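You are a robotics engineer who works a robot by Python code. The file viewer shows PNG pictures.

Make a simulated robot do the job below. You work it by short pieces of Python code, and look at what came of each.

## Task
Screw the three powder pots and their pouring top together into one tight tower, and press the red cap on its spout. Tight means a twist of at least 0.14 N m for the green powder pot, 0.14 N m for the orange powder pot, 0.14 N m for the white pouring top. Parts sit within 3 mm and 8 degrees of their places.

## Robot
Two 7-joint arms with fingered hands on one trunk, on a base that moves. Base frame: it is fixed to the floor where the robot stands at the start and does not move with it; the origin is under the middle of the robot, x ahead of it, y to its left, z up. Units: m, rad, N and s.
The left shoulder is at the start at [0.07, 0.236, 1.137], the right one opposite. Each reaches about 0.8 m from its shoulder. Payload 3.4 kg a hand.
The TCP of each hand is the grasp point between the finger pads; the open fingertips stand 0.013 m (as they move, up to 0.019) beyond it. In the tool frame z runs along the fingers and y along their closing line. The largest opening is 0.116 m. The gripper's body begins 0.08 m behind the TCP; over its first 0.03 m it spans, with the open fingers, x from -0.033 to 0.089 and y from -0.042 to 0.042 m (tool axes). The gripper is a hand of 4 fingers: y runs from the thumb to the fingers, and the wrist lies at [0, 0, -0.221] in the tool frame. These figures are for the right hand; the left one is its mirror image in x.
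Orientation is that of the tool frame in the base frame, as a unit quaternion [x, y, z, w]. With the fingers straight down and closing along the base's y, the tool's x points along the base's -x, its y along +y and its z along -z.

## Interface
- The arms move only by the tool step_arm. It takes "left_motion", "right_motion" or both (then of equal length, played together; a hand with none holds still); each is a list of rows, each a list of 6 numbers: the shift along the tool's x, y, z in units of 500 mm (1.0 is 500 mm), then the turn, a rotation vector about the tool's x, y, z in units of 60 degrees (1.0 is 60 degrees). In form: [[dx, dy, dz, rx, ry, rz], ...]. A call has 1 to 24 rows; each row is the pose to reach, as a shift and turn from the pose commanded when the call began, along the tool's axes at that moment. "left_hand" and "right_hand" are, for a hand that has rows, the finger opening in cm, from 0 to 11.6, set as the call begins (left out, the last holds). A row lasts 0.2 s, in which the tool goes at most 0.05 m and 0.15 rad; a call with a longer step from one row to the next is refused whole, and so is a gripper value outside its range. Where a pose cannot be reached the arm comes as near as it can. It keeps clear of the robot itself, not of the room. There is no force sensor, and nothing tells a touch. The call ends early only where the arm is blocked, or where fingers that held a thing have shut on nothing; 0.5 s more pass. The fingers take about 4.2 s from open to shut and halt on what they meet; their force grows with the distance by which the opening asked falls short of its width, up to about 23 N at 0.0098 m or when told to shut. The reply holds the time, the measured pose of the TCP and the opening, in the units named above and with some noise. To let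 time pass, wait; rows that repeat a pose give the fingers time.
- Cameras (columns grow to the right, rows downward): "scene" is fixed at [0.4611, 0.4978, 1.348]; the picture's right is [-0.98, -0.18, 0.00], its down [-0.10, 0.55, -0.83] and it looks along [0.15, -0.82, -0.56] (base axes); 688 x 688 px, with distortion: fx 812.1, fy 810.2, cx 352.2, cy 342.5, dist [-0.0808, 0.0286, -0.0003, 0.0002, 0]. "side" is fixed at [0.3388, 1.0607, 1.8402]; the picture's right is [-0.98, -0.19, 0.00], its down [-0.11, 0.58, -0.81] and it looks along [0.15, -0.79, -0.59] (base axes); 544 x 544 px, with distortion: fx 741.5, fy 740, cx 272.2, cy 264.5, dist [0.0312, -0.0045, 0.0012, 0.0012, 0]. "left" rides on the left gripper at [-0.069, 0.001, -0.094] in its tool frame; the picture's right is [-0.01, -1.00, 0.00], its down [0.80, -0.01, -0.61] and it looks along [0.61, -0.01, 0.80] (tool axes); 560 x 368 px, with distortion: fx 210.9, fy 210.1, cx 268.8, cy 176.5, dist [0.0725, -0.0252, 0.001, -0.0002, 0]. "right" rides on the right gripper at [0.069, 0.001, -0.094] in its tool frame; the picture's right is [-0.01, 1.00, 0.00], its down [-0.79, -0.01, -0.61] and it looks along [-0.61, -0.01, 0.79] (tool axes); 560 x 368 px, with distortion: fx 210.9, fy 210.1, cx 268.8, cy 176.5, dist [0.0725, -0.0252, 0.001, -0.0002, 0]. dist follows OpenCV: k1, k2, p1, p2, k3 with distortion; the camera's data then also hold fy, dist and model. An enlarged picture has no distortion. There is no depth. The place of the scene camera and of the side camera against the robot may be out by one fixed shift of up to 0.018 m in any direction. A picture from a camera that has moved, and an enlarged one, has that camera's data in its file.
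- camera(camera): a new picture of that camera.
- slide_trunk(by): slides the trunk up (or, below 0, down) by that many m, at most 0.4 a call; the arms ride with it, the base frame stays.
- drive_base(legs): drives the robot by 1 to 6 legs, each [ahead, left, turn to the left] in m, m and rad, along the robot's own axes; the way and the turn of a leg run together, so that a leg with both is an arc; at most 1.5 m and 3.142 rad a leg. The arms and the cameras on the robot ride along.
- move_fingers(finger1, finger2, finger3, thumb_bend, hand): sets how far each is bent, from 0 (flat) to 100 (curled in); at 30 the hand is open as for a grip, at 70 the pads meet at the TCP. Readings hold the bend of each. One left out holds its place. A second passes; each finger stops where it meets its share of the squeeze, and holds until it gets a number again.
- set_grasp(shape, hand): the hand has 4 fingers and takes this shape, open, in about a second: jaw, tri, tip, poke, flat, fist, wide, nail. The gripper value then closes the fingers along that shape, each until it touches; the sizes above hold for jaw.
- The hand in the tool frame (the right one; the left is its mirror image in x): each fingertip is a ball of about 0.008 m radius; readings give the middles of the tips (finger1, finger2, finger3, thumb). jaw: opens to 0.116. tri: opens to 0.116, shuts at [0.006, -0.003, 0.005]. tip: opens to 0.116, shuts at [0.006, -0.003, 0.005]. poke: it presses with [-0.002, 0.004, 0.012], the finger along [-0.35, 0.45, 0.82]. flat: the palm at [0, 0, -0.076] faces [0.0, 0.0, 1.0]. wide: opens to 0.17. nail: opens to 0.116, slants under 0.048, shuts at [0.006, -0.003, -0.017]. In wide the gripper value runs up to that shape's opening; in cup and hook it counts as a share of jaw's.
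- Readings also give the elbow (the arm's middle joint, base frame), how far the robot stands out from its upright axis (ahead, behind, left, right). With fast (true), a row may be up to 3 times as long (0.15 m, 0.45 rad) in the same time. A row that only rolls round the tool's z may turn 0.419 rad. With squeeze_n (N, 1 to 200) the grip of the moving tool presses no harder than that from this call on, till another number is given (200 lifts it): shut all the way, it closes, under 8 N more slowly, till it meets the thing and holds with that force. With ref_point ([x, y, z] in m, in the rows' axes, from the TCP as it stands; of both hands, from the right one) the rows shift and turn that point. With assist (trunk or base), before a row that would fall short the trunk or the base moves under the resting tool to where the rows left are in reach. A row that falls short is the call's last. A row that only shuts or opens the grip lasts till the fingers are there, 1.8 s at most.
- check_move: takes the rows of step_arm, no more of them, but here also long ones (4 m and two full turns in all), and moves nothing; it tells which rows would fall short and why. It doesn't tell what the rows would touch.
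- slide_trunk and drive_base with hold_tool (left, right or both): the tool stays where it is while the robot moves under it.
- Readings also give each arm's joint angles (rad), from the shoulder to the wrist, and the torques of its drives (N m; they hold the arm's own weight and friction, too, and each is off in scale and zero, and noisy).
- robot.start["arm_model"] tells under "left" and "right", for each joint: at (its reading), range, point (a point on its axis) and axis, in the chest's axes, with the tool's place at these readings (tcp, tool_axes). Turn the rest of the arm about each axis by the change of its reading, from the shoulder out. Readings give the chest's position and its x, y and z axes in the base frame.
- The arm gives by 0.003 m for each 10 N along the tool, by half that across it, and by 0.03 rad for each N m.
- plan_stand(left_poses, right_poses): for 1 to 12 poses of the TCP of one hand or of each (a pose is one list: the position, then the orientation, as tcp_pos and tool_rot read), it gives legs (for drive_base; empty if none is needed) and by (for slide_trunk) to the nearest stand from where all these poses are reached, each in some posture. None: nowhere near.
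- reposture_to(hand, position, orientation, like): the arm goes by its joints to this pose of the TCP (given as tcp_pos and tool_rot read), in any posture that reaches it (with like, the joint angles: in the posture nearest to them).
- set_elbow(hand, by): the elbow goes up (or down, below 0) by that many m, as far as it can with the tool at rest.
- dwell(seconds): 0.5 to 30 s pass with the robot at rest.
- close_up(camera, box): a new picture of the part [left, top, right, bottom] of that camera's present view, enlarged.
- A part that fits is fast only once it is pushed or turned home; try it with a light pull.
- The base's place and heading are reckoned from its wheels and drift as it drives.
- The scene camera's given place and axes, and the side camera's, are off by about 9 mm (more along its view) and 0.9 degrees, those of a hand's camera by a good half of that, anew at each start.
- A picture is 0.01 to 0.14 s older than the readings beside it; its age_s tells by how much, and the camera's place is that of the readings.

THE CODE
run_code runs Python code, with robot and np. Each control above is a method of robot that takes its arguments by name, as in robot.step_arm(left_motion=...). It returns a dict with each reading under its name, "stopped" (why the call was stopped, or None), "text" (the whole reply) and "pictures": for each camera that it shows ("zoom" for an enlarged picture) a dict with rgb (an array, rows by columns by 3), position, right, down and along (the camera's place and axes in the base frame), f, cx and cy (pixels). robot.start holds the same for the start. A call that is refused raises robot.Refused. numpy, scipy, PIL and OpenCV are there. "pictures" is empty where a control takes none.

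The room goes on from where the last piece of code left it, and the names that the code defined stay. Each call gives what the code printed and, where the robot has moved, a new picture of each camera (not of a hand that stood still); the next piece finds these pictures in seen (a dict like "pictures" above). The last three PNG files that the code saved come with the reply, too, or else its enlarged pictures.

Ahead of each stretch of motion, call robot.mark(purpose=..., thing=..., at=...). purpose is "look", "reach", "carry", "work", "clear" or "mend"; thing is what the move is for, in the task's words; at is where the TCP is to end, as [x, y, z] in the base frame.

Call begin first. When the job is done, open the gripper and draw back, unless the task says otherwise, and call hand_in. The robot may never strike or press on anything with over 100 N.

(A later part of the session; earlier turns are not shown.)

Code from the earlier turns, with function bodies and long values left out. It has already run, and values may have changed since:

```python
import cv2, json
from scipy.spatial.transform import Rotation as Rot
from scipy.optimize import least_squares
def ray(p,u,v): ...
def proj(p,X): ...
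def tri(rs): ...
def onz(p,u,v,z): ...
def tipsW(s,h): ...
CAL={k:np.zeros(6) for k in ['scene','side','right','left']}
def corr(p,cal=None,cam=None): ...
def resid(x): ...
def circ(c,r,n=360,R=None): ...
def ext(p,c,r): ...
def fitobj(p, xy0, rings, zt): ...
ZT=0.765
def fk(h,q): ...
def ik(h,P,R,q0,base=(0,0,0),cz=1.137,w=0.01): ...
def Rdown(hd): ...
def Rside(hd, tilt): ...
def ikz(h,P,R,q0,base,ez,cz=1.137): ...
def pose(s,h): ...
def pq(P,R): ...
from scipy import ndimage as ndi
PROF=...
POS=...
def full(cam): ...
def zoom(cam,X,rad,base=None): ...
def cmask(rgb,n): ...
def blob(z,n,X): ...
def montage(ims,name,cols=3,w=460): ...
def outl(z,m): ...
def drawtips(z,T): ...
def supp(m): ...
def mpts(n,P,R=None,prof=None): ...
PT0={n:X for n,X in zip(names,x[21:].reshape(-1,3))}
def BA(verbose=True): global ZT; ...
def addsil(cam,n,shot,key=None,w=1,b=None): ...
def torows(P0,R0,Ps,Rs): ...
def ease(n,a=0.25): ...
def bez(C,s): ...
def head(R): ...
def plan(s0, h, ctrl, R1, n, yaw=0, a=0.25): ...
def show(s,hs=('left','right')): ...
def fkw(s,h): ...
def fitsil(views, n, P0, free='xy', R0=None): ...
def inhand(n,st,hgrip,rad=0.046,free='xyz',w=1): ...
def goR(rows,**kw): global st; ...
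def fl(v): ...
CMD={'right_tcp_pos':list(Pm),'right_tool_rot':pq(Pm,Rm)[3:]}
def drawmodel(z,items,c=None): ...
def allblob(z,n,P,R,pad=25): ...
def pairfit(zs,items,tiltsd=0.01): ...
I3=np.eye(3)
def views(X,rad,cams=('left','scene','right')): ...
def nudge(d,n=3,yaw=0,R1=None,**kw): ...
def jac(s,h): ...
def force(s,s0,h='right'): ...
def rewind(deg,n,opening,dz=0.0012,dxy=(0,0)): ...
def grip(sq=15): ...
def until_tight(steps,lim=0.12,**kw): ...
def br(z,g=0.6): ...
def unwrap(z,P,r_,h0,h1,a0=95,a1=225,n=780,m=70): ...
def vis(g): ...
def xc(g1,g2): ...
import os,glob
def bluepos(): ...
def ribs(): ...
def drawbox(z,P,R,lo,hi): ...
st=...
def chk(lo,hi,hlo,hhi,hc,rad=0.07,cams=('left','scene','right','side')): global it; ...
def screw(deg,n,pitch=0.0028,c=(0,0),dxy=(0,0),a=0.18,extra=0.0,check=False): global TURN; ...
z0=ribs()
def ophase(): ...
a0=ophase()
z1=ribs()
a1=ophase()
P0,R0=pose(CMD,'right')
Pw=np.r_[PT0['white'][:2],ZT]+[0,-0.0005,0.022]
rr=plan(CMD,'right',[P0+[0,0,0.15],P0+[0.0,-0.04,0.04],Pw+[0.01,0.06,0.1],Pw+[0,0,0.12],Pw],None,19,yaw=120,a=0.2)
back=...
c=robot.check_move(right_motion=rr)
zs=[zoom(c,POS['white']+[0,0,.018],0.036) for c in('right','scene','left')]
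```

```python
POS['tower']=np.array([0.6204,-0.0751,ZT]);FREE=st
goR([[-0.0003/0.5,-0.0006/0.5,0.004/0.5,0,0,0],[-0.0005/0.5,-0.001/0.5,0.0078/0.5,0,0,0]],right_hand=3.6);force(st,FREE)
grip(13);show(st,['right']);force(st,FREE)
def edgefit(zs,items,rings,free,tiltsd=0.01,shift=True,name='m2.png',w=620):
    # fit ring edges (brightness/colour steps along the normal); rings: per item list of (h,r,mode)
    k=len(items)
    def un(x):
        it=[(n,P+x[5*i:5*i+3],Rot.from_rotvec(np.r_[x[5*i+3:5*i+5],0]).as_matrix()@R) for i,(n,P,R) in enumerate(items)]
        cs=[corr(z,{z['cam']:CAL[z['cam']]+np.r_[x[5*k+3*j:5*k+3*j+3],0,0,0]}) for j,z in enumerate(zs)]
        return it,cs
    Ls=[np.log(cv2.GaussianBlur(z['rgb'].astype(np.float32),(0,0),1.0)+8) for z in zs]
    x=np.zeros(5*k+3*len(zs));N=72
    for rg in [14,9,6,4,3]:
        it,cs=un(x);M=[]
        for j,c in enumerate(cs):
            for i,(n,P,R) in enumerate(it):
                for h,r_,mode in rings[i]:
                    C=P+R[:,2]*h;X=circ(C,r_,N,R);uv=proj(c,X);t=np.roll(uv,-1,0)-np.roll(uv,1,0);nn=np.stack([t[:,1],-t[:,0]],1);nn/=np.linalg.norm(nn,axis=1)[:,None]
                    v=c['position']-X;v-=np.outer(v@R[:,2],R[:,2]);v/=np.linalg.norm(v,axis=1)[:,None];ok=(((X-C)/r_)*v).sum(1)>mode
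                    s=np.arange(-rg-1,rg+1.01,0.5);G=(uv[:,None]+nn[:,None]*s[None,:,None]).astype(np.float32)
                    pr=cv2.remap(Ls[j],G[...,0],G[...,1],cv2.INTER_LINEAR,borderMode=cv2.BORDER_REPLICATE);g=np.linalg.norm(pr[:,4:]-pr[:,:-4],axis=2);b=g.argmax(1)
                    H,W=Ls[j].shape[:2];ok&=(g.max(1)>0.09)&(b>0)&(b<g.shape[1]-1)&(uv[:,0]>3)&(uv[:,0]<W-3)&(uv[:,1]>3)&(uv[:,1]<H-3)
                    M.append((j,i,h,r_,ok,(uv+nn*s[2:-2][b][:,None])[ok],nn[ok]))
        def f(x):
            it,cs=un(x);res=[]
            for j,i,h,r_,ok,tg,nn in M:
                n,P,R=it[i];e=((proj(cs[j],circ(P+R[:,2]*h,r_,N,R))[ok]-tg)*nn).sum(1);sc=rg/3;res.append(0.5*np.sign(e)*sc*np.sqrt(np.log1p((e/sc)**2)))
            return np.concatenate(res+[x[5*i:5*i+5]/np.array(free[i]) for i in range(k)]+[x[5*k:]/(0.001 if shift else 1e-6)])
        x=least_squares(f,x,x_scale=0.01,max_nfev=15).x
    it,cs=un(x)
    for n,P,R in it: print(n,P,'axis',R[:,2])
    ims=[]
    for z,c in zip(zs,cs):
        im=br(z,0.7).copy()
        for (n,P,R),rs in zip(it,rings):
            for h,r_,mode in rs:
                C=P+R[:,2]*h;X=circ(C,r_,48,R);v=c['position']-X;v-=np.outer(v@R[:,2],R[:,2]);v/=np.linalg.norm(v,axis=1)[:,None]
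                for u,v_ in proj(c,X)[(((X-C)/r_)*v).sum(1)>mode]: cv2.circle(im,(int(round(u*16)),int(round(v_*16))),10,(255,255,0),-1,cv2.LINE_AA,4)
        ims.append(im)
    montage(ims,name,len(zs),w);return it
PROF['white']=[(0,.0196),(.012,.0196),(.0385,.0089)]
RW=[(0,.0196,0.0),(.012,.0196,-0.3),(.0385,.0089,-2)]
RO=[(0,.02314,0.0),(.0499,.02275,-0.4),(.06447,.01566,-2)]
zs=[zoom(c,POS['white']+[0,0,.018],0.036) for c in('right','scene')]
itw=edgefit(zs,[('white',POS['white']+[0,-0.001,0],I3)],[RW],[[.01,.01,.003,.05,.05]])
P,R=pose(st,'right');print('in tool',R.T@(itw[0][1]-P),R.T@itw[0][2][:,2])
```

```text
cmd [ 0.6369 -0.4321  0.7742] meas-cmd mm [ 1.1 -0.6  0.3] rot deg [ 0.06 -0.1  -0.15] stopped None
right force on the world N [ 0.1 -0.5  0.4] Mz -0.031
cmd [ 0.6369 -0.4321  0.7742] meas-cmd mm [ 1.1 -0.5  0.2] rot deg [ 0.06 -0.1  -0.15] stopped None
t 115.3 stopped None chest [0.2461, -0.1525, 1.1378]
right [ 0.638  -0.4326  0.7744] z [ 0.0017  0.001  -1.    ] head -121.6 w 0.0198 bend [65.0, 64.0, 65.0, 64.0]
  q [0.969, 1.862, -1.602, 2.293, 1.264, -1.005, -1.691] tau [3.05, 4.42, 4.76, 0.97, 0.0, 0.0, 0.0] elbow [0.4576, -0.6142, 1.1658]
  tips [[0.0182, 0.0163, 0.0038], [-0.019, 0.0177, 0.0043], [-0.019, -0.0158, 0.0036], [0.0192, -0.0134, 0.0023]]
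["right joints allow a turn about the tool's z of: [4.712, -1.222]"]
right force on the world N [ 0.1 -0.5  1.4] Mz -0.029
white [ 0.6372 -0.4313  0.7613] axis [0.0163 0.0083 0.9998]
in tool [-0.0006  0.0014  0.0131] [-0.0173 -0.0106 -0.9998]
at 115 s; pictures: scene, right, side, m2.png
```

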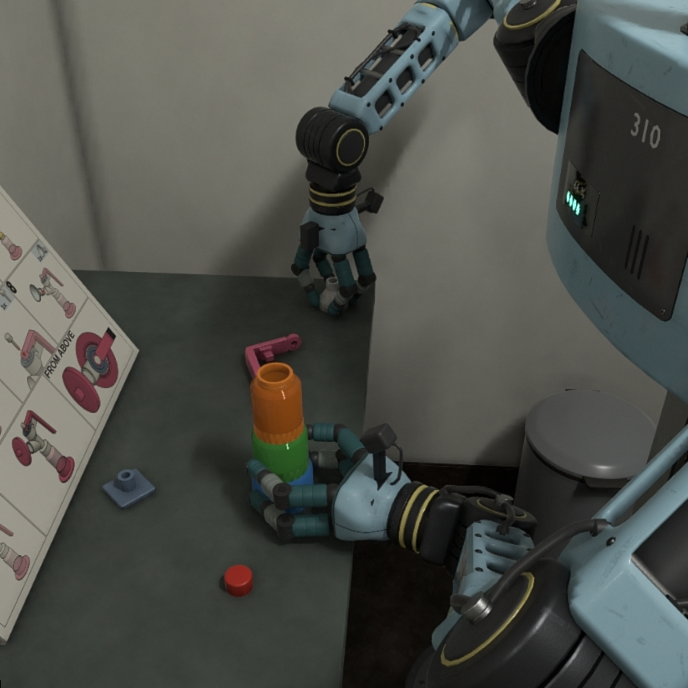

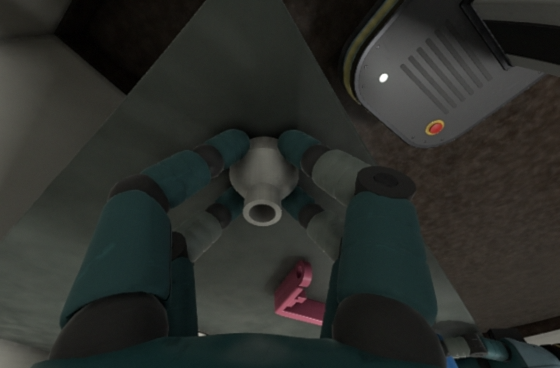

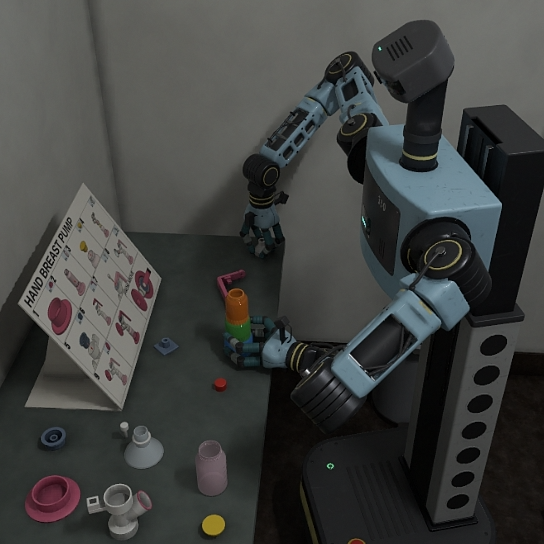

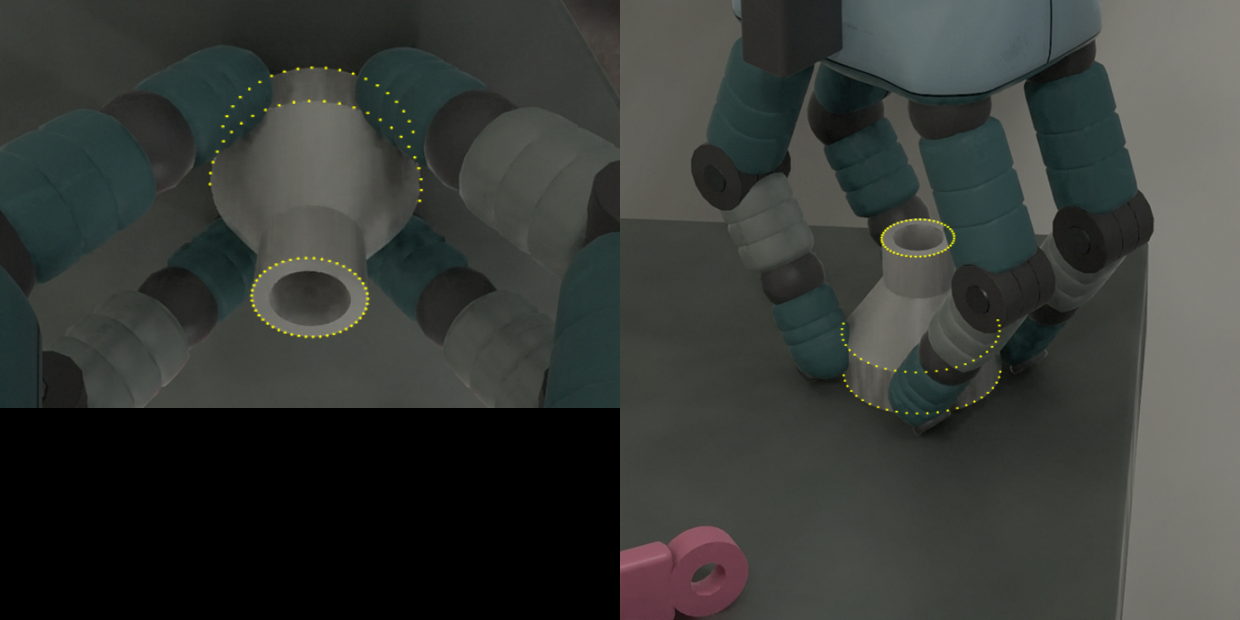

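```python
P0,R0=pose(CMD,'right');P1=np.array([0.6212,-0.0740,0.9303])
yaw=(-2-head(R0))%360;print(yaw)
rr=plan(CMD,'right',[P0+[0,0,0.13],P1+[0.03,-0.17,0.05],P1+[0,0,0.08],P1],None,20,yaw=yaw,a=0.22)
c=robot.check_move(right_motion=rr);print(c['text'])
print(np.round(P0+np.array(rr)[:,:3]*0.5@R0.T,3)[-8:])
if c['text'].startswith('every row is in reach'):
    robot.mark(purpose='carry',thing='white pouring top',at=fl(P1-[0,0,0.009]))
    goR(rr);show(st)
```

```text
119.44090543683225
right max step 0.028 m 0.124 rad
every row is in reach
right fingertips at the last pose, as now bent (base frame): [[0.64, -0.091, 0.926], [0.602, -0.09, 0.926], [0.603, -0.057, 0.926], [0.641, -0.061, 0.927]]
[[ 0.635 -0.202  0.966]
 [ 0.633 -0.175  0.971]
 [ 0.63  -0.147  0.973]
 [ 0.627 -0.119  0.972]
 [ 0.624 -0.094  0.964]
 [ 0.622 -0.079  0.951]
 [ 0.621 -0.075  0.938]
 [ 0.621 -0.074  0.93 ]]
cmd [ 0.6212 -0.074   0.9303] meas-cmd mm [-0.8 -0.3  1.9] rot deg [-0.12 -0.11 -0.06] stopped None
t 119.9 stopped None chest [0.2467, -0.1509, 1.142]
left [ 0.6217 -0.0781  0.7987] z [ 0.9368 -0.3466 -0.0467] head 164.7 w 0.0453 bend [55.0, 52.0, 54.0, 56.0]
  q [1.031, 0.353, -2.274, 1.836, -1.033, -1.25, -2.552] tau [9.18, -0.8, 5.02, 3.14, -0.67, -0.56, 0.0] elbow [0.3958, 0.2404, 0.9914]
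  tips [[-0.0192, 0.0309, 0.004], [0.0194, 0.0343, 0.0051], [0.0197, -0.0322, 0.0027], [-0.0191, -0.0284, 0.0036]]
right [ 0.6204 -0.0743  0.9322] z [ 0.002 -0.002 -1.   ] head -2.1 w 0.0194 bend [65.0, 64.0, 65.0, 64.0]
  q [1.426, 0.585, -1.391, 2.051, 1.506, -1.717, -2.843] tau [14.79, -0.38, 6.37, 0.69, -0.07, -0.01, 0.02] elbow [0.6679, -0.3728, 1.1138]
  tips [[0.0182, 0.0163, 0.0038], [-0.019, 0.0177, 0.0043], [-0.0182, -0.0146, 0.0031], [0.0189, -0.0135, 0.0036]]
["right joints allow a turn about the tool's z of: [5.76, 0.0]"]
at 120 s; pictures: scene, right, side
```

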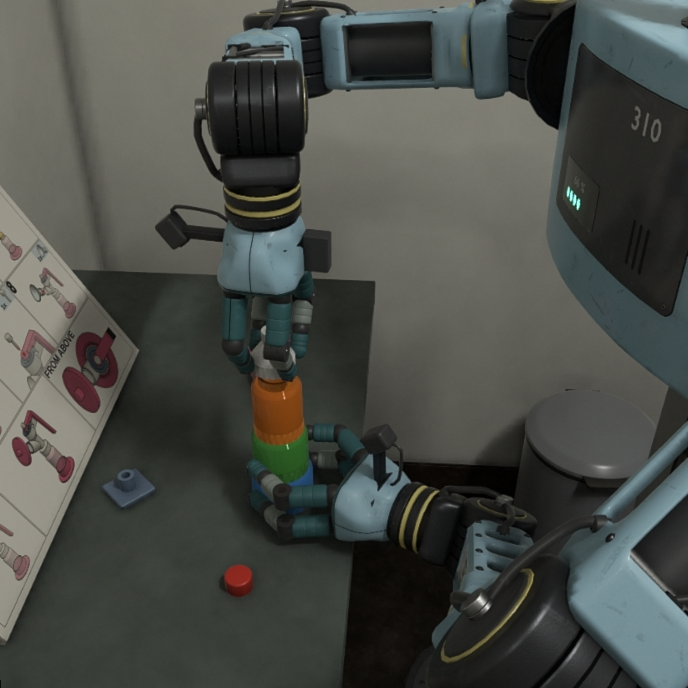

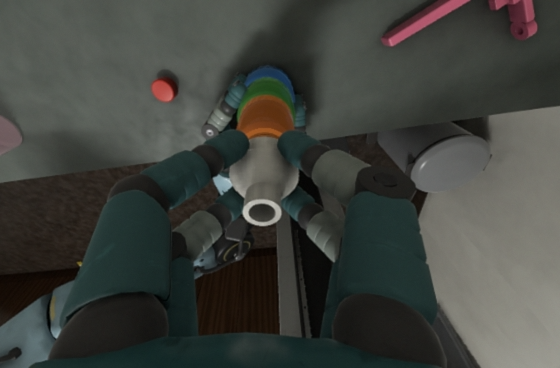

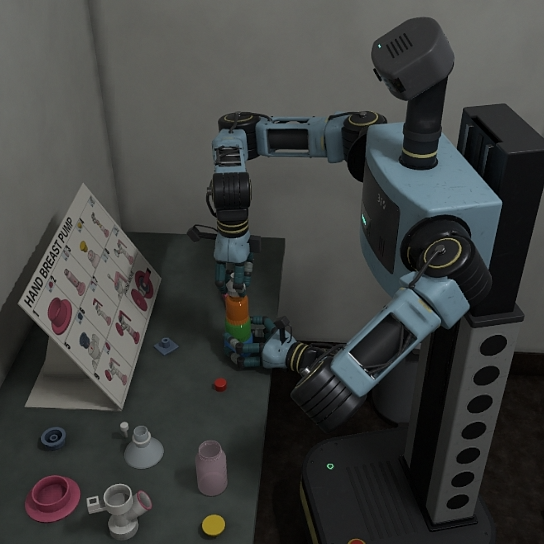

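```python
def chkw(Pw0,rad=0.045,cams=('right','scene','side'),Rw=I3):
    global itw
    zs=[zoom(c,POS['tower']+[0,0,.15],rad) for c in cams]
    itw=edgefit(zs,[('orange',POS['tower']+[0,0,.0873],I3),('white',Pw0,Rw)],[RO,RW],[[.002,.002,.0003,.01,.01],[.01,.01,.01,.05,.05]])
    o_=itw[1][1]-itw[0][1]-itw[0][2][:,2]*.06447;print('offset mm',o_*1000)
    P,R=pose(st,'right');print('in tool',R.T@(itw[1][1]-P),R.T@itw[1][2][:,2]);return o_
P,R=pose(st,'right');chkw(P+R@[-0.0006,0.0014,0.0131])
```

```text
orange [ 0.6192 -0.0734  0.8475] axis [ 0.0003 -0.0235  0.9997]
white [ 0.6214 -0.0759  0.9175] axis [-0.0023 -0.0125  0.9999]
offset mm [ 2.1408 -1.0005  5.5266]
in tool [0.001  0.0016 0.0147] [ 0.0002  0.0145 -0.9999]
at 120 s; pictures: m2.png
```

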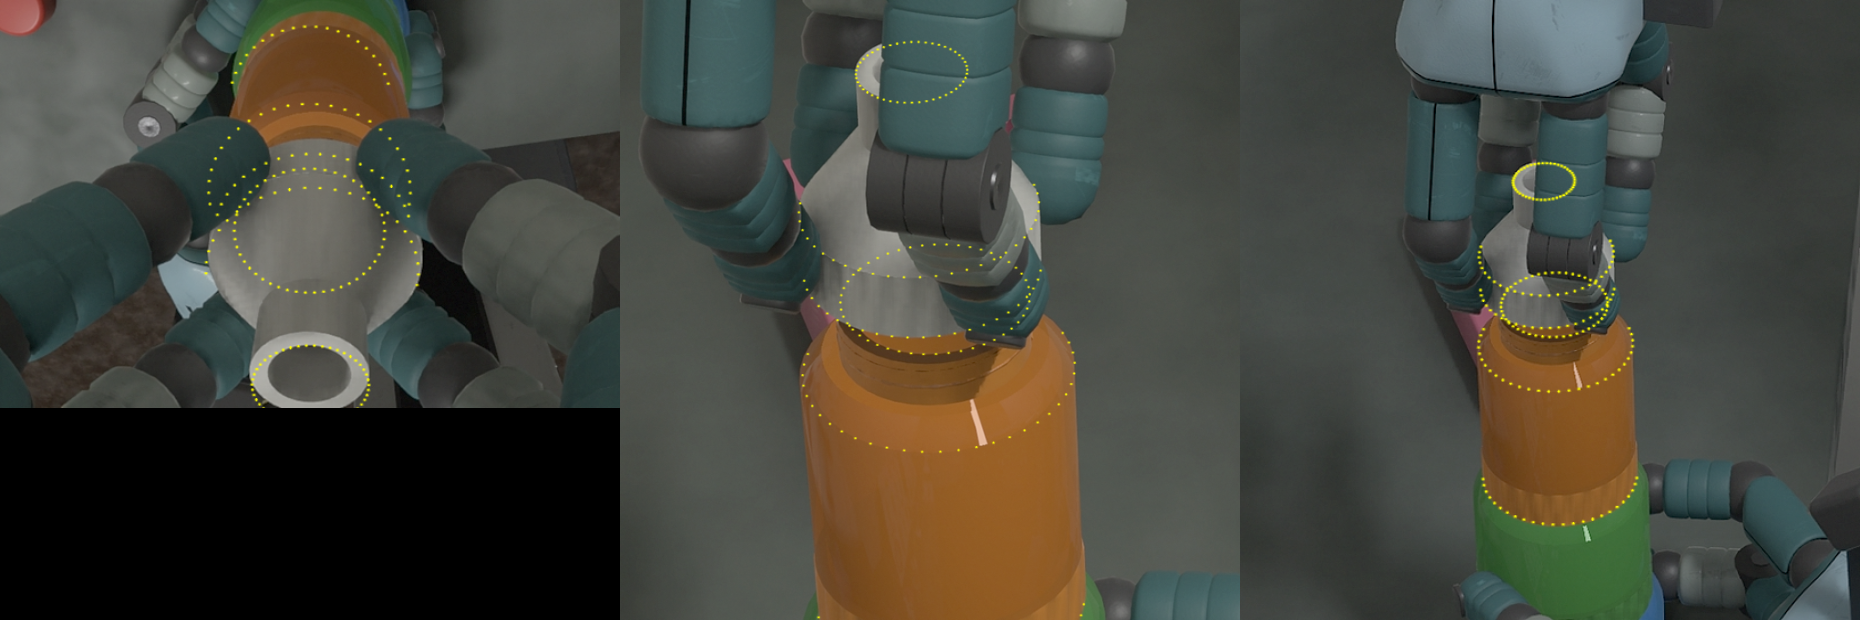

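```python
POS['tower']=np.array([0.6197,-0.0745,ZT])
chkw(P+R@[0.002,0.0014,0.016],rad=0.052)
chk('green','orange',.041,.0875,.10,0.07)
zs=[zoom('right',P,0.03)]
t=edgefit(zs,[('white',P+R@[0.002,0.0014,0.016],I3)],[RW],[[.01,.01,.01,.02,.02]],shift=False,name='m3.png');print('right cam only, in tool',R.T@(t[0][1]-P))
```

```text
orange [ 0.6202 -0.0738  0.8474] axis [ 0.0015 -0.0262  0.9997]
white [ 0.6222 -0.076   0.9179] axis [ 0.0011 -0.0081  1.    ]
offset mm [ 1.9937 -0.5057  6.0967]
in tool [0.0019 0.0016 0.0143] [ 0.0035  0.0101 -0.9999]
green [ 0.6199 -0.0752  0.8008] axis [-0.0005 -0.0035  1.    ]
orange [ 0.6201 -0.0757  0.8469] axis [-0.0031  0.0322  0.9995]
   left green [ 0  1  1 -1  0 -1  0  1  0  6 21 32 44 30 20  5]
   left orange [ 29   1   0  -1   0   1   0   0  35 151 275 370 422 367 269 143]
   scene green [ 0  0 -1 -2  1 23 42 17 -1 -2 17 51 77 38  8 -2]
   scene orange [ 0  0 -1 -1  0  0  0  0  0 -3 13 32 57 26  4 -3]
   right green [-1  3 16 35 58 36 16  4 -1  1  2  1  0  0  0  1]
   right orange [ 3 24 50 77 90 77 56 30 11  1  0  0 -1 -1  0  0]
   side green [ 0  1  0 -1  2 17 25 10  0  0 11 31 51 27  8  0]
   side orange [ 0  0  0  0  0  0  0  0  0  0  7 18 35 17  3 -1]
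offset mm [ 0.2182 -0.2893 -7.7582]
white [ 0.6248 -0.0774  0.9197] axis [-0.0027  0.0086  1.    ]
right cam only, in tool [0.0044 0.0029 0.0125]
at 120 s; pictures: m2.png, m3.png
```

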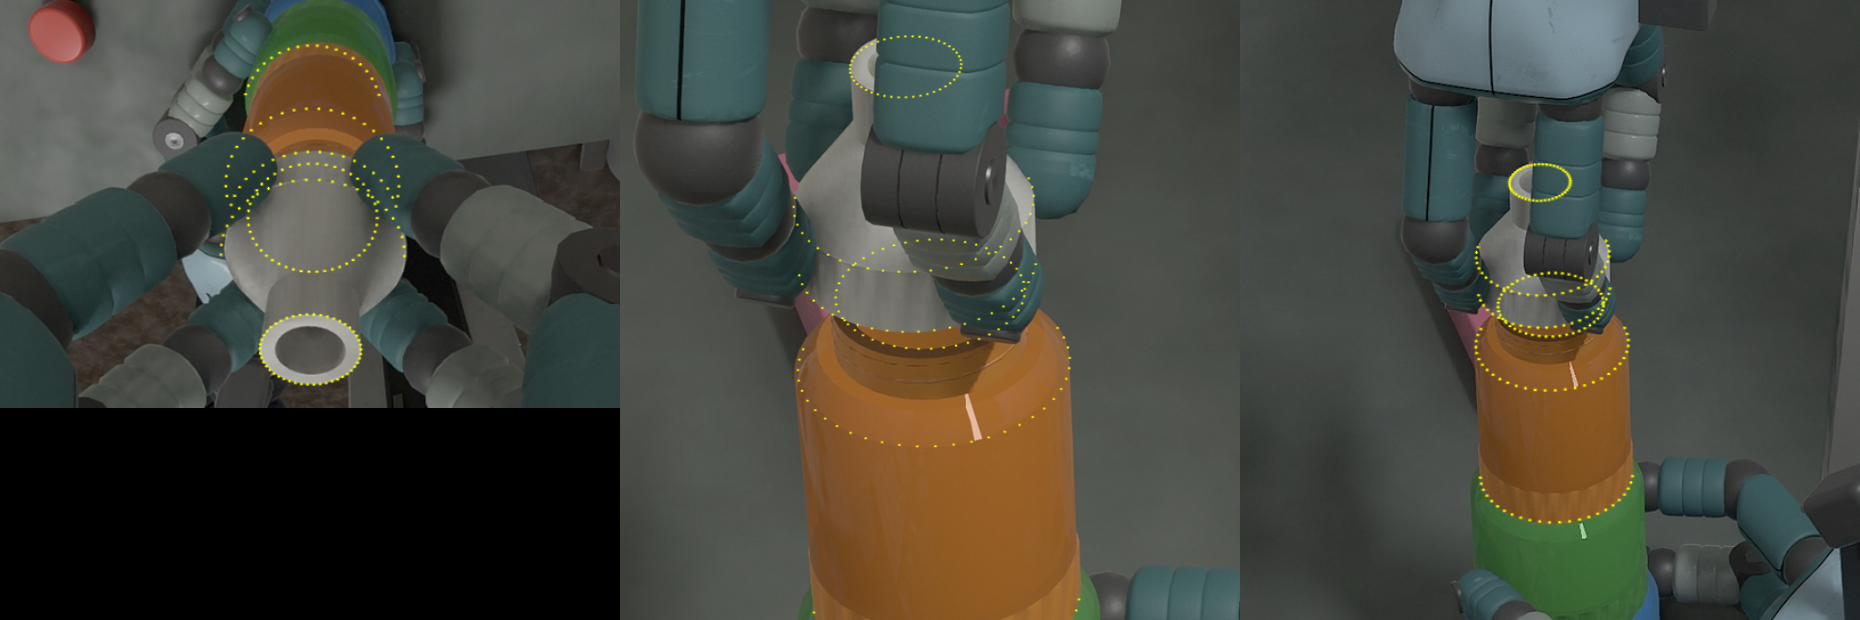

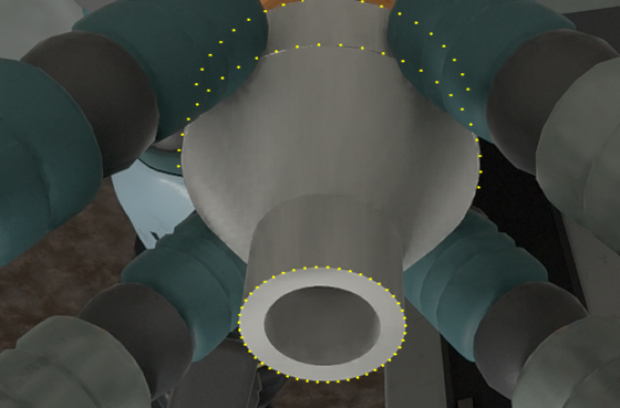

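```python
z=zoom('right',POS['tower']+[0,0,.14],0.058);c=corr(z)
mo=ndi.binary_opening(cmask(z['rgb'],'orange'),iterations=1);mg=ndi.binary_opening(cmask(z['rgb'],'green'),iterations=1)
def rowmid(m,n,Pp,rows):
    hull=cv2.convexHull(np.round(proj(c,mpts(n,Pp))*16).astype(np.int32));H=np.zeros(m.shape,np.uint8);cv2.fillConvexPoly(H,hull,1,shift=4)
    for v in rows:
        a=np.nonzero(m[v])[0];b=np.nonzero(H[v])[0]
        if len(a) and len(b): print(n,v,a.min(),a.max(),'model',b.min(),b.max(),'du',(a.min()+a.max()-b.min()-b.max())/2)
vo=np.nonzero(mo.sum(1)>10)[0];vg=np.nonzero(mg.sum(1)>10)[0]
Tw=np.array([0.6200,-0.0752,ZT])
rowmid(mo,'orange',Tw+[0,0,.0873],range(vo.min()+10,vo.max(),10));rowmid(mg,'green',Tw+[0,0,.041],range(vg.min()+10,vg.max(),12))
t=edgefit([z],[('white',np.array([0.6235,-0.0765,0.918]),I3)],[RW],[[.01,.01,.01,.02,.02]],shift=False,name='m3.png',w=1100)
print('px per mm of y at shoulder, base',proj(c,Tw+[0,0.001,.13])-proj(c,Tw+[0,0,.13]),proj(c,Tw+[0,0.001,.08])-proj(c,Tw+[0,0,.08]))
print('cam in tool',R.T@(z['position']-P))
```

```text
orange 78 262 313 model 279 284 du 6.0
orange 88 248 327 model 249 314 du 6.0
orange 98 240 335 model 238 326 du 5.5
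orange 108 235 339 model 232 333 du 4.5
orange 118 232 339 model 228 337 du 3.0
orange 128 229 344 model 225 340 du 4.0
orange 138 224 347 model 222 341 du 4.0
orange 148 227 338 model 219 343 du 1.5
orange 158 243 320 model 216 345 du 1.0
green 46 258 322 model 258 311 du 5.5
green 58 248 326 model 243 326 du 2.5
green 70 242 337 model 235 334 du 5.0
green 82 235 342 model 231 338 du 4.0
green 94 230 346 model 227 341 du 4.0
green 106 225 350 model 223 343 du 4.5
green 118 223 351 model 221 345 du 4.0
white [ 0.625  -0.0774  0.92  ] axis [-0.      0.0102  0.9999]
px per mm of y at shoulder, base [[-2.9867  0.1282]] [[-2.374   0.1115]]
cam in tool [ 0.0721  0.0022 -0.0949]
at 120 s; pictures: m3.png
```

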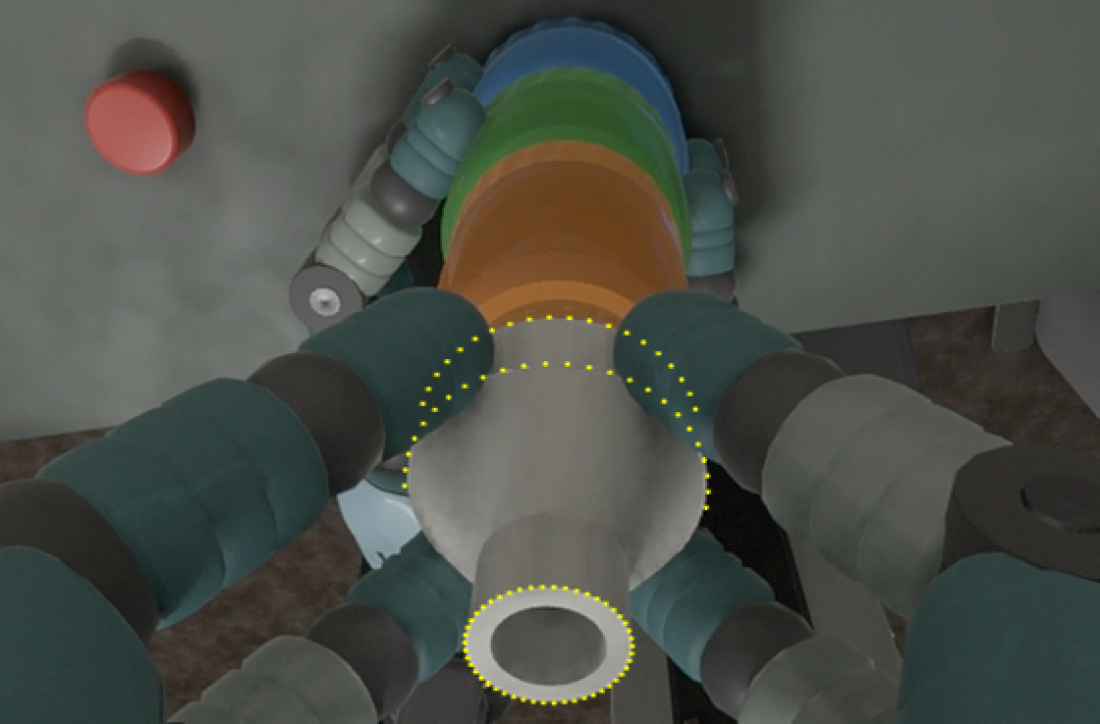

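```python
FREE=st;POS['tower']=np.array([0.6200,-0.0752,ZT])
P0=pose(CMD,'right')[0];dxy=np.array([-0.0019,0.0007,0])
goR(plan(CMD,'right',[P0+dxy+[0,0,-0.002],P0+dxy+[0,0,-0.004],P0+dxy+[0,0,-0.0098]],None,5));show(st);force(st,FREE);force(st,FREE,'left')
chkw(POS['tower']+[0,0,0.1497],rad=0.052)
```

```text
right max step 0.003 m 0.000 rad
cmd [ 0.6193 -0.0733  0.9205] meas-cmd mm [-0.1  0.7  0.2] rot deg [-0.11  0.   -0.18] stopped None
t 121.6 stopped None chest [0.2465, -0.151, 1.142]
left [ 0.622  -0.0779  0.7988] z [ 0.9364 -0.3478 -0.0473] head 169.8 w 0.0452 bend [55.0, 52.0, 54.0, 56.0]
  q [1.031, 0.353, -2.272, 1.838, -1.031, -1.248, -2.548] tau [8.73, -1.16, 4.64, 3.65, -0.73, -0.37, -0.19] elbow [0.3958, 0.2404, 0.9914]
  tips [[-0.0191, 0.0297, 0.0043], [0.0194, 0.0343, 0.0051], [0.0197, -0.0322, 0.0027], [-0.0191, -0.0284, 0.0036]]
right [ 0.6192 -0.0726  0.9207] z [-0.    -0.002 -1.   ] head -2.2 w 0.0198 bend [65.0, 64.0, 65.0, 64.0]
  q [1.408, 0.579, -1.407, 2.049, 1.48, -1.7, -2.84] tau [13.58, 0.3, 6.5, 0.26, -0.3, 0.19, -0.03] elbow [0.6689, -0.3743, 1.1072]
  tips [[0.0182, 0.0163, 0.0038], [-0.0188, 0.0163, 0.0029], [-0.0182, -0.0146, 0.0031], [0.0192, -0.0151, 0.0039]]
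["right joints allow a turn about the tool's z of: [5.934, 0.0]"]
right force on the world N [ 0.9  1.1 -2.8] Mz 0.042
left force on the world N [-1.1  0.4 -0.1] Mz -0.21
orange [ 0.62   -0.0748  0.8471] axis [ 0.0231 -0.0178  0.9996]
white [ 0.6204 -0.0741  0.9096] axis [0.0079 0.0072 0.9999]
offset mm [-1.0951  1.8675 -2.0009]
in tool [0.0013 0.0014 0.0111] [ 0.0077 -0.0055 -1.    ]
at 122 s; pictures: scene, right, left, side, m2.png
```

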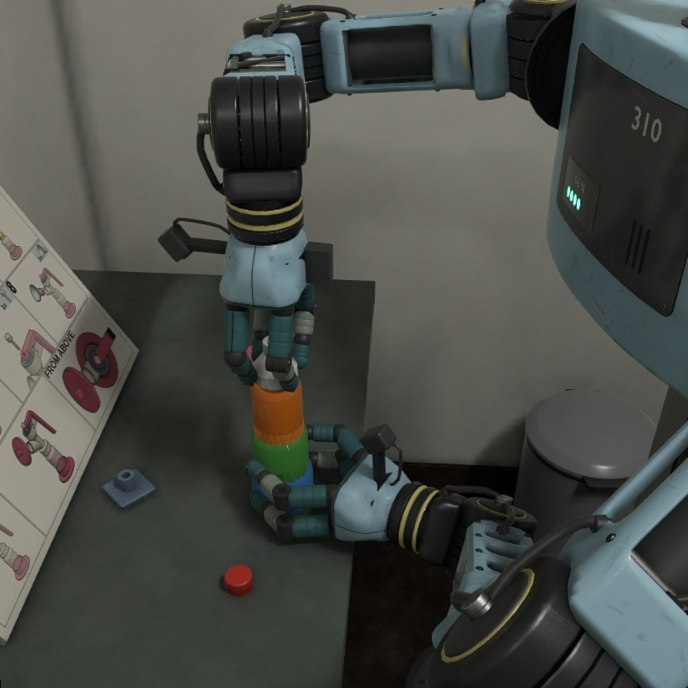

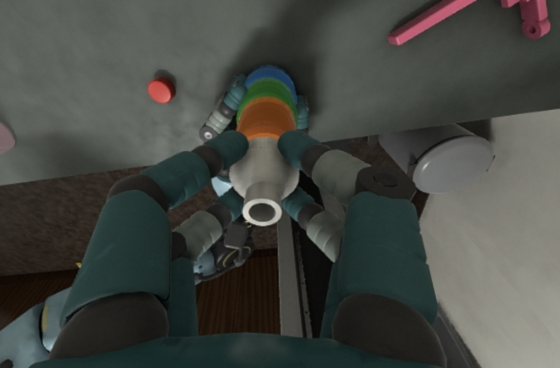

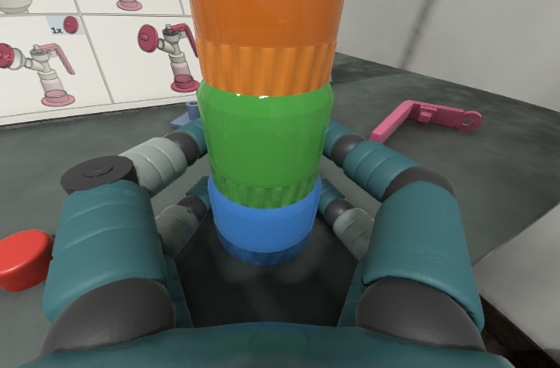

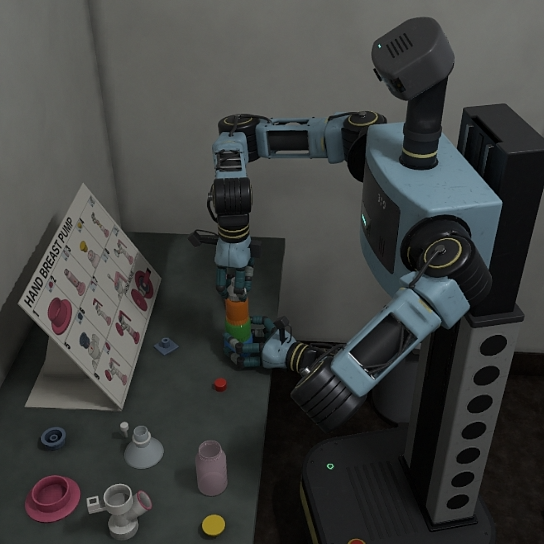

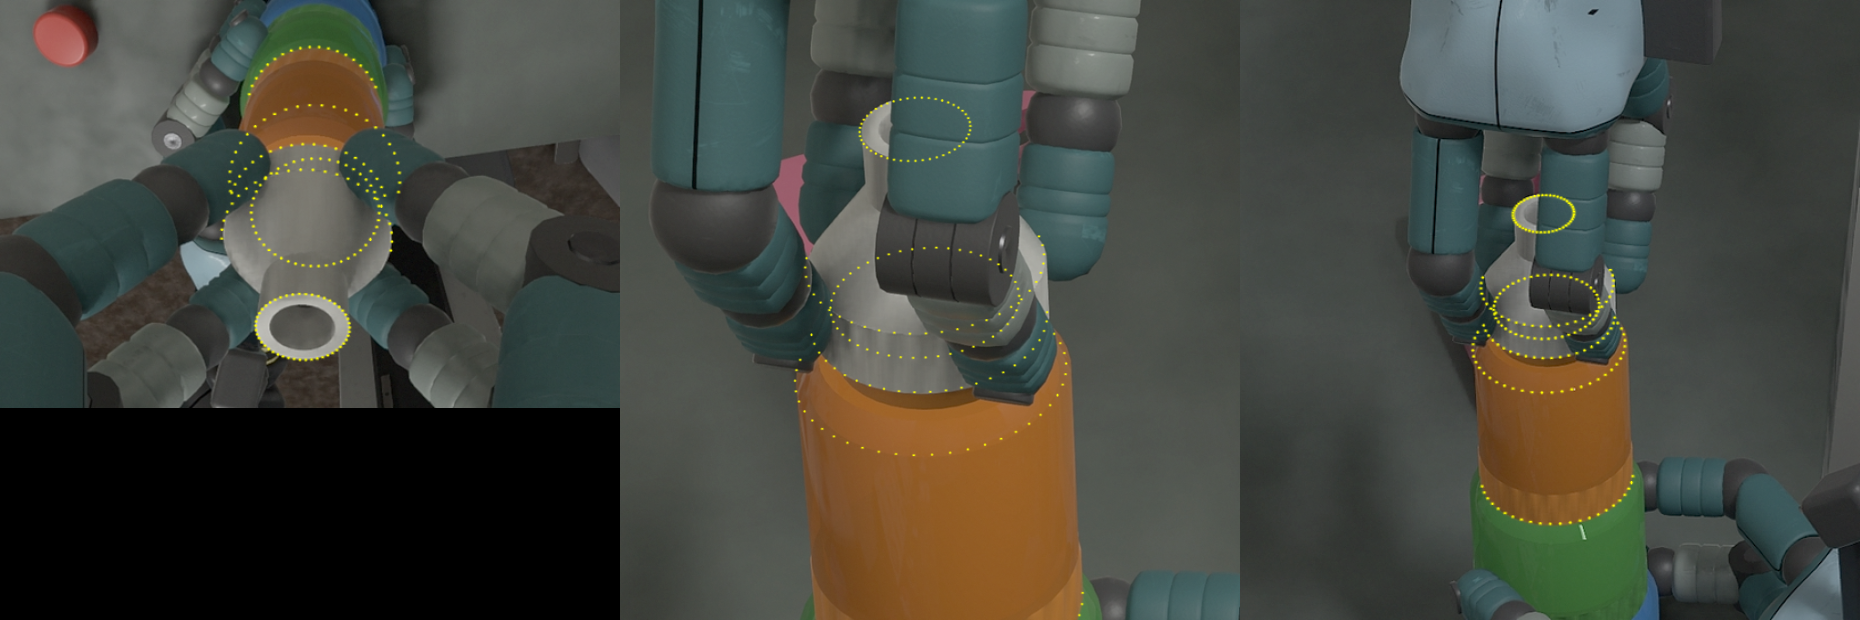

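```python
TURN=0
RO=[(0,.02314,0.0),(.0122,.02314,0.0),(.0499,.02275,0.0)]
def chkw(Pw0,rad=0.052,cams=('right','scene','side'),Rw=I3):
    global itw
    zs=[zoom(c,POS['tower']+[0,0,.145],rad) for c in cams]
    itw=edgefit(zs,[('orange',POS['tower']+[0,0,.0873],I3),('white',Pw0,Rw)],[RO,RW],[[.002,.002,.0002,.003,.003],[.01,.01,.01,.05,.05]])
    o_=itw[1][1]-itw[0][1]-itw[0][2][:,2]*.06447;print('offset mm',o_*1000)
    P,R=pose(st,'right');print('in tool',R.T@(itw[1][1]-P),R.T@itw[1][2][:,2]);return o_
robot.mark(purpose='work',thing='white pouring top',at=fl(pose(CMD,'right')[0]-[0,0,0.005]))
screw(334,20,c=(0.0005,0.0014));show(st)
chkw(POS['tower']+[0,0,0.147])
```

```text
cmd [ 0.6187 -0.0736  0.9179] meas-cmd mm [0.1 0.  0.9] rot deg [ 0.16 -0.2  -0.1 ] stopped None
TURN 334 q7 2.981 tau7 0.0 z 0.9188 w 0.0191
right force on the world N [ 0.7  0.6 -2.3] Mz 0.02
left force on the world N [-1.6  1.4  0.8] Mz -0.324
t 126.2 stopped None chest [0.2462, -0.1497, 1.1418]
left [ 0.6219 -0.078   0.7987] z [ 0.9357 -0.3493 -0.049 ] head 168.1 w 0.0452 bend [55.0, 52.0, 53.0, 56.0]
  q [1.033, 0.354, -2.272, 1.841, -1.03, -1.246, -2.552] tau [8.99, -0.52, 4.87, 3.65, -0.87, -0.52, -0.06] elbow [0.3958, 0.2404, 0.9914]
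  tips [[-0.0191, 0.0297, 0.0043], [0.0194, 0.0343, 0.0051], [0.0197, -0.0322, 0.0027], [-0.0191, -0.0284, 0.0036]]
right [ 0.6188 -0.0736  0.9188] z [ 0.0035  0.0028 -1.    ] head 23.9 w 0.0191 bend [65.0, 65.0, 65.0, 64.0]
  q [1.306, 0.569, -1.314, 2.058, 1.417, -1.768, 2.981] tau [14.12, -0.02, 5.99, 0.66, -0.25, 0.08, 0.0] elbow [0.6647, -0.3712, 1.0815]
  tips [[0.0182, 0.0163, 0.0038], [-0.0188, 0.0163, 0.0029], [-0.0182, -0.0146, 0.0031], [0.0192, -0.0151, 0.0039]]
["right joints allow a turn about the tool's z of: [0.0, -5.934]"]
orange [ 0.6201 -0.0742  0.8472] axis [0.0001 0.0008 1.    ]
white [ 0.6217 -0.0696  0.9078] axis [-0.0571 -0.1182  0.9913]
offset mm [ 1.5731  4.4512 -3.8048]
in tool [ 0.0042 -0.0024  0.011 ] [-0.0958  0.0838 -0.9919]
at 126 s; pictures: scene, right, side, m2.png
```

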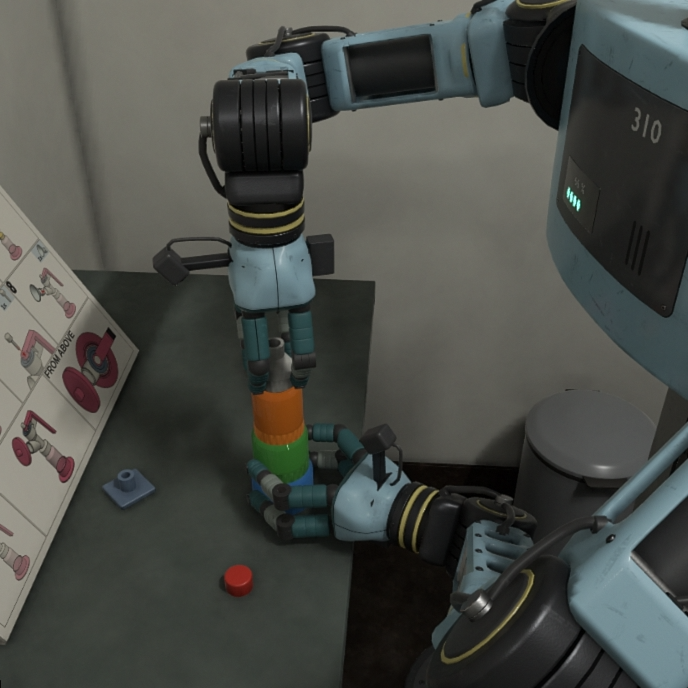

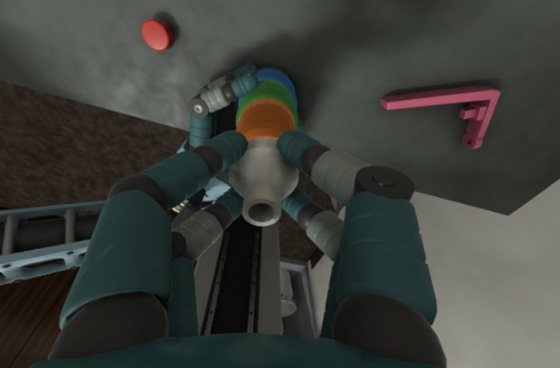

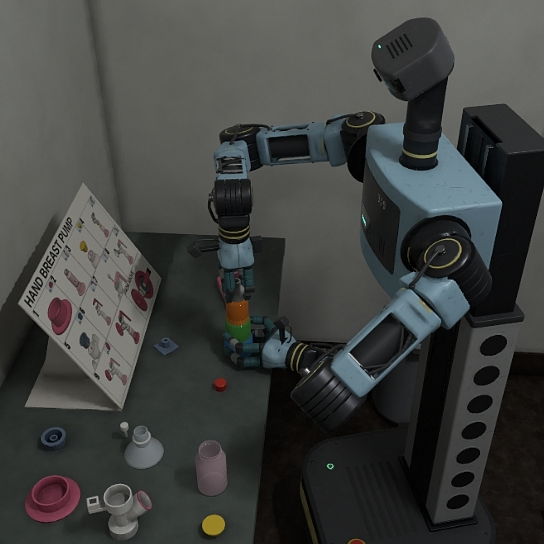

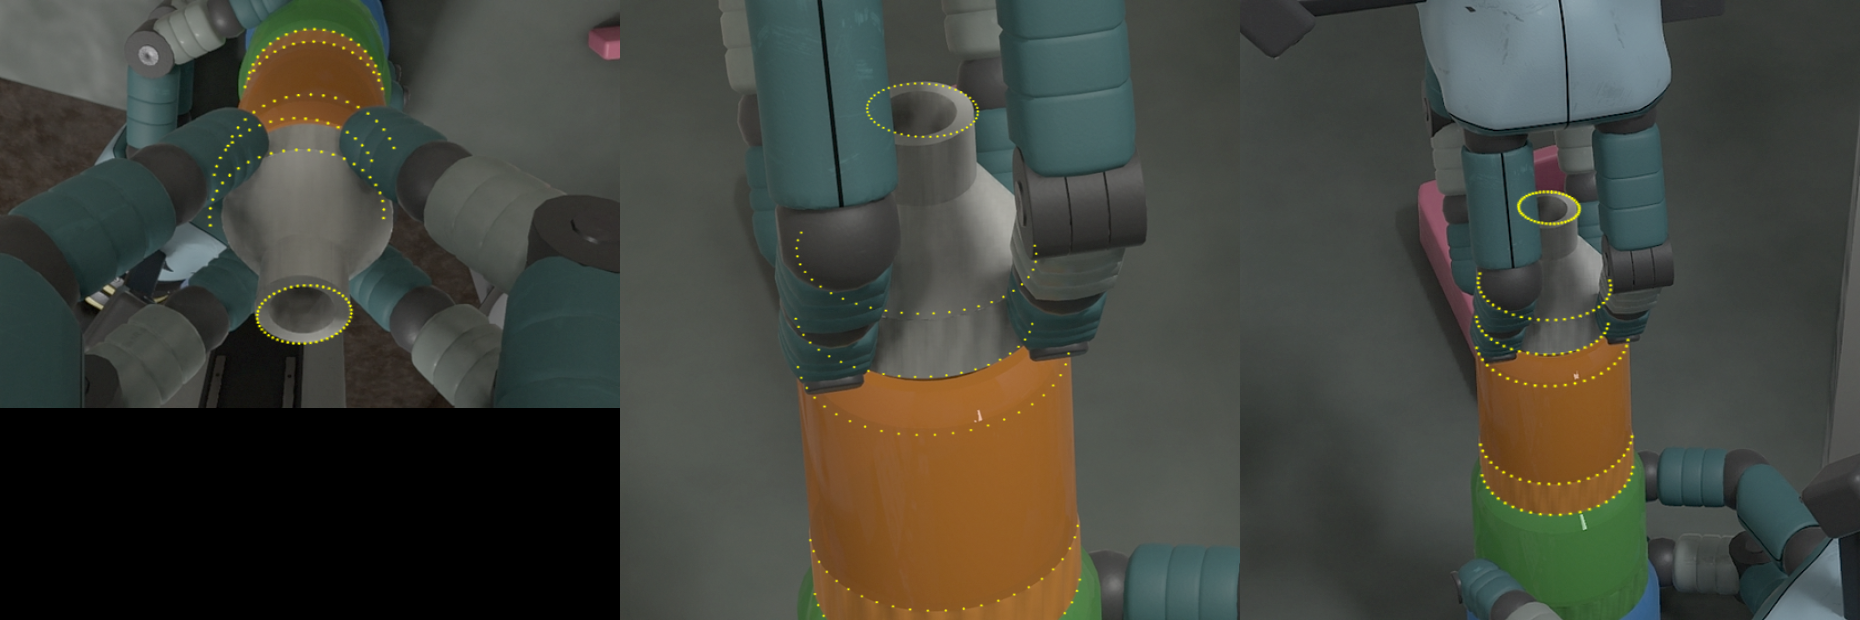

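```python
rewind(336,17,4.2,dz=0.0,dxy=(0.0011,-0.0008))
FREE=st
o_=chkw(POS['tower']+[0,0.0008,0.147]);os.replace('m2.png','m1.png')
grip(13);show(st,['right'])
screw(300,18);show(st)
chkw(POS['tower']+[0,0.0008,0.1447])
```

```text
cmd [ 0.6198 -0.0744  0.9179] meas-cmd mm [ 0.6  1.5 -0.5] rot deg [-0.23  0.11 -0.  ] stopped None
orange [ 0.6197 -0.0741  0.8472] axis [-0.0006  0.0011  1.    ]
white [ 0.6194 -0.074   0.9066] axis [0.0041 0.0001 1.    ]
offset mm [-0.1832  0.0542 -5.0763]
in tool [-0.0009  0.001   0.0108] [ 0.0021  0.0039 -1.    ]
cmd [ 0.6198 -0.0744  0.9179] meas-cmd mm [ 0.6  1.4 -1. ] rot deg [-0.23  0.11 -0.11] stopped None
t 133.5 stopped None chest [0.2456, -0.1515, 1.143]
right [ 0.6204 -0.073   0.9169] z [-0.002 -0.004 -1.   ] head -0.1 w 0.0184 bend [66.0, 63.0, 63.0, 65.0]
  q [1.45, 0.588, -1.464, 2.047, 1.501, -1.655, -2.878] tau [14.56, 0.12, 7.38, 0.5, -0.11, 0.1, 0.0] elbow [0.6672, -0.374, 1.1172]
  tips [[0.0192, 0.0147, 0.0041], [-0.0191, 0.0191, 0.0041], [-0.0185, -0.0175, 0.004], [0.0186, -0.0132, 0.0036]]
["right joints allow a turn about the tool's z of: [5.934, 0.0]"]
cmd [ 0.6198 -0.0744  0.9156] meas-cmd mm [ 0.4 -0.4 -1.1] rot deg [ 0.06 -0.1   0.16] stopped None
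TURN 634 q7 2.344 tau7 -0.01 z 0.9145 w 0.0177
right force on the world N [ 0.5 -0.8  2.2] Mz -0.023
left force on the world N [-1.4 -0.1 -2.9] Mz 0.508
t 137.8 stopped None chest [0.2464, -0.1507, 1.1418]
left [ 0.6233 -0.0778  0.7981] z [ 0.9369 -0.3463 -0.0486] head 161.5 w 0.0452 bend [55.0, 52.0, 53.0, 56.0]
  q [1.035, 0.353, -2.272, 1.841, -1.028, -1.248, -2.559] tau [7.51, 0.47, 3.64, 2.73, 0.08, -0.49, 0.14] elbow [0.3957, 0.2427, 0.9926]
  tips [[-0.0191, 0.0297, 0.0043], [0.0191, 0.0334, 0.0051], [0.0197, -0.0327, 0.0042], [-0.0195, -0.0288, 0.0035]]
right [ 0.6202 -0.0748  0.9145] z [ 0.0017  0.001  -1.    ] head 60.2 w 0.0177 bend [67.0, 63.0, 63.0, 66.0]
  q [1.314, 0.576, -1.335, 2.056, 1.419, -1.751, 2.344] tau [15.13, 0.53, 7.91, 0.74, -0.01, -0.22, -0.01] elbow [0.6673, -0.3746, 1.0862]
  tips [[0.0188, 0.013, 0.0032], [-0.0183, 0.0184, 0.0042], [-0.0185, -0.0175, 0.004], [0.0194, -0.0126, 0.0031]]
["right joints allow a turn about the tool's z of: [0.698, -5.236]"]
orange [ 0.6197 -0.0753  0.8473] axis [ 0.     -0.0007  1.    ]
white [ 0.6198 -0.0749  0.9049] axis [ 0.0086 -0.0152  0.9998]
offset mm [ 0.0852  0.4532 -6.8442]
in tool [-0.0003 -0.0004  0.0096] [-0.0071  0.0161 -0.9998]
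at 138 s; pictures: scene, right, left, side, m1.png, m2.png
```

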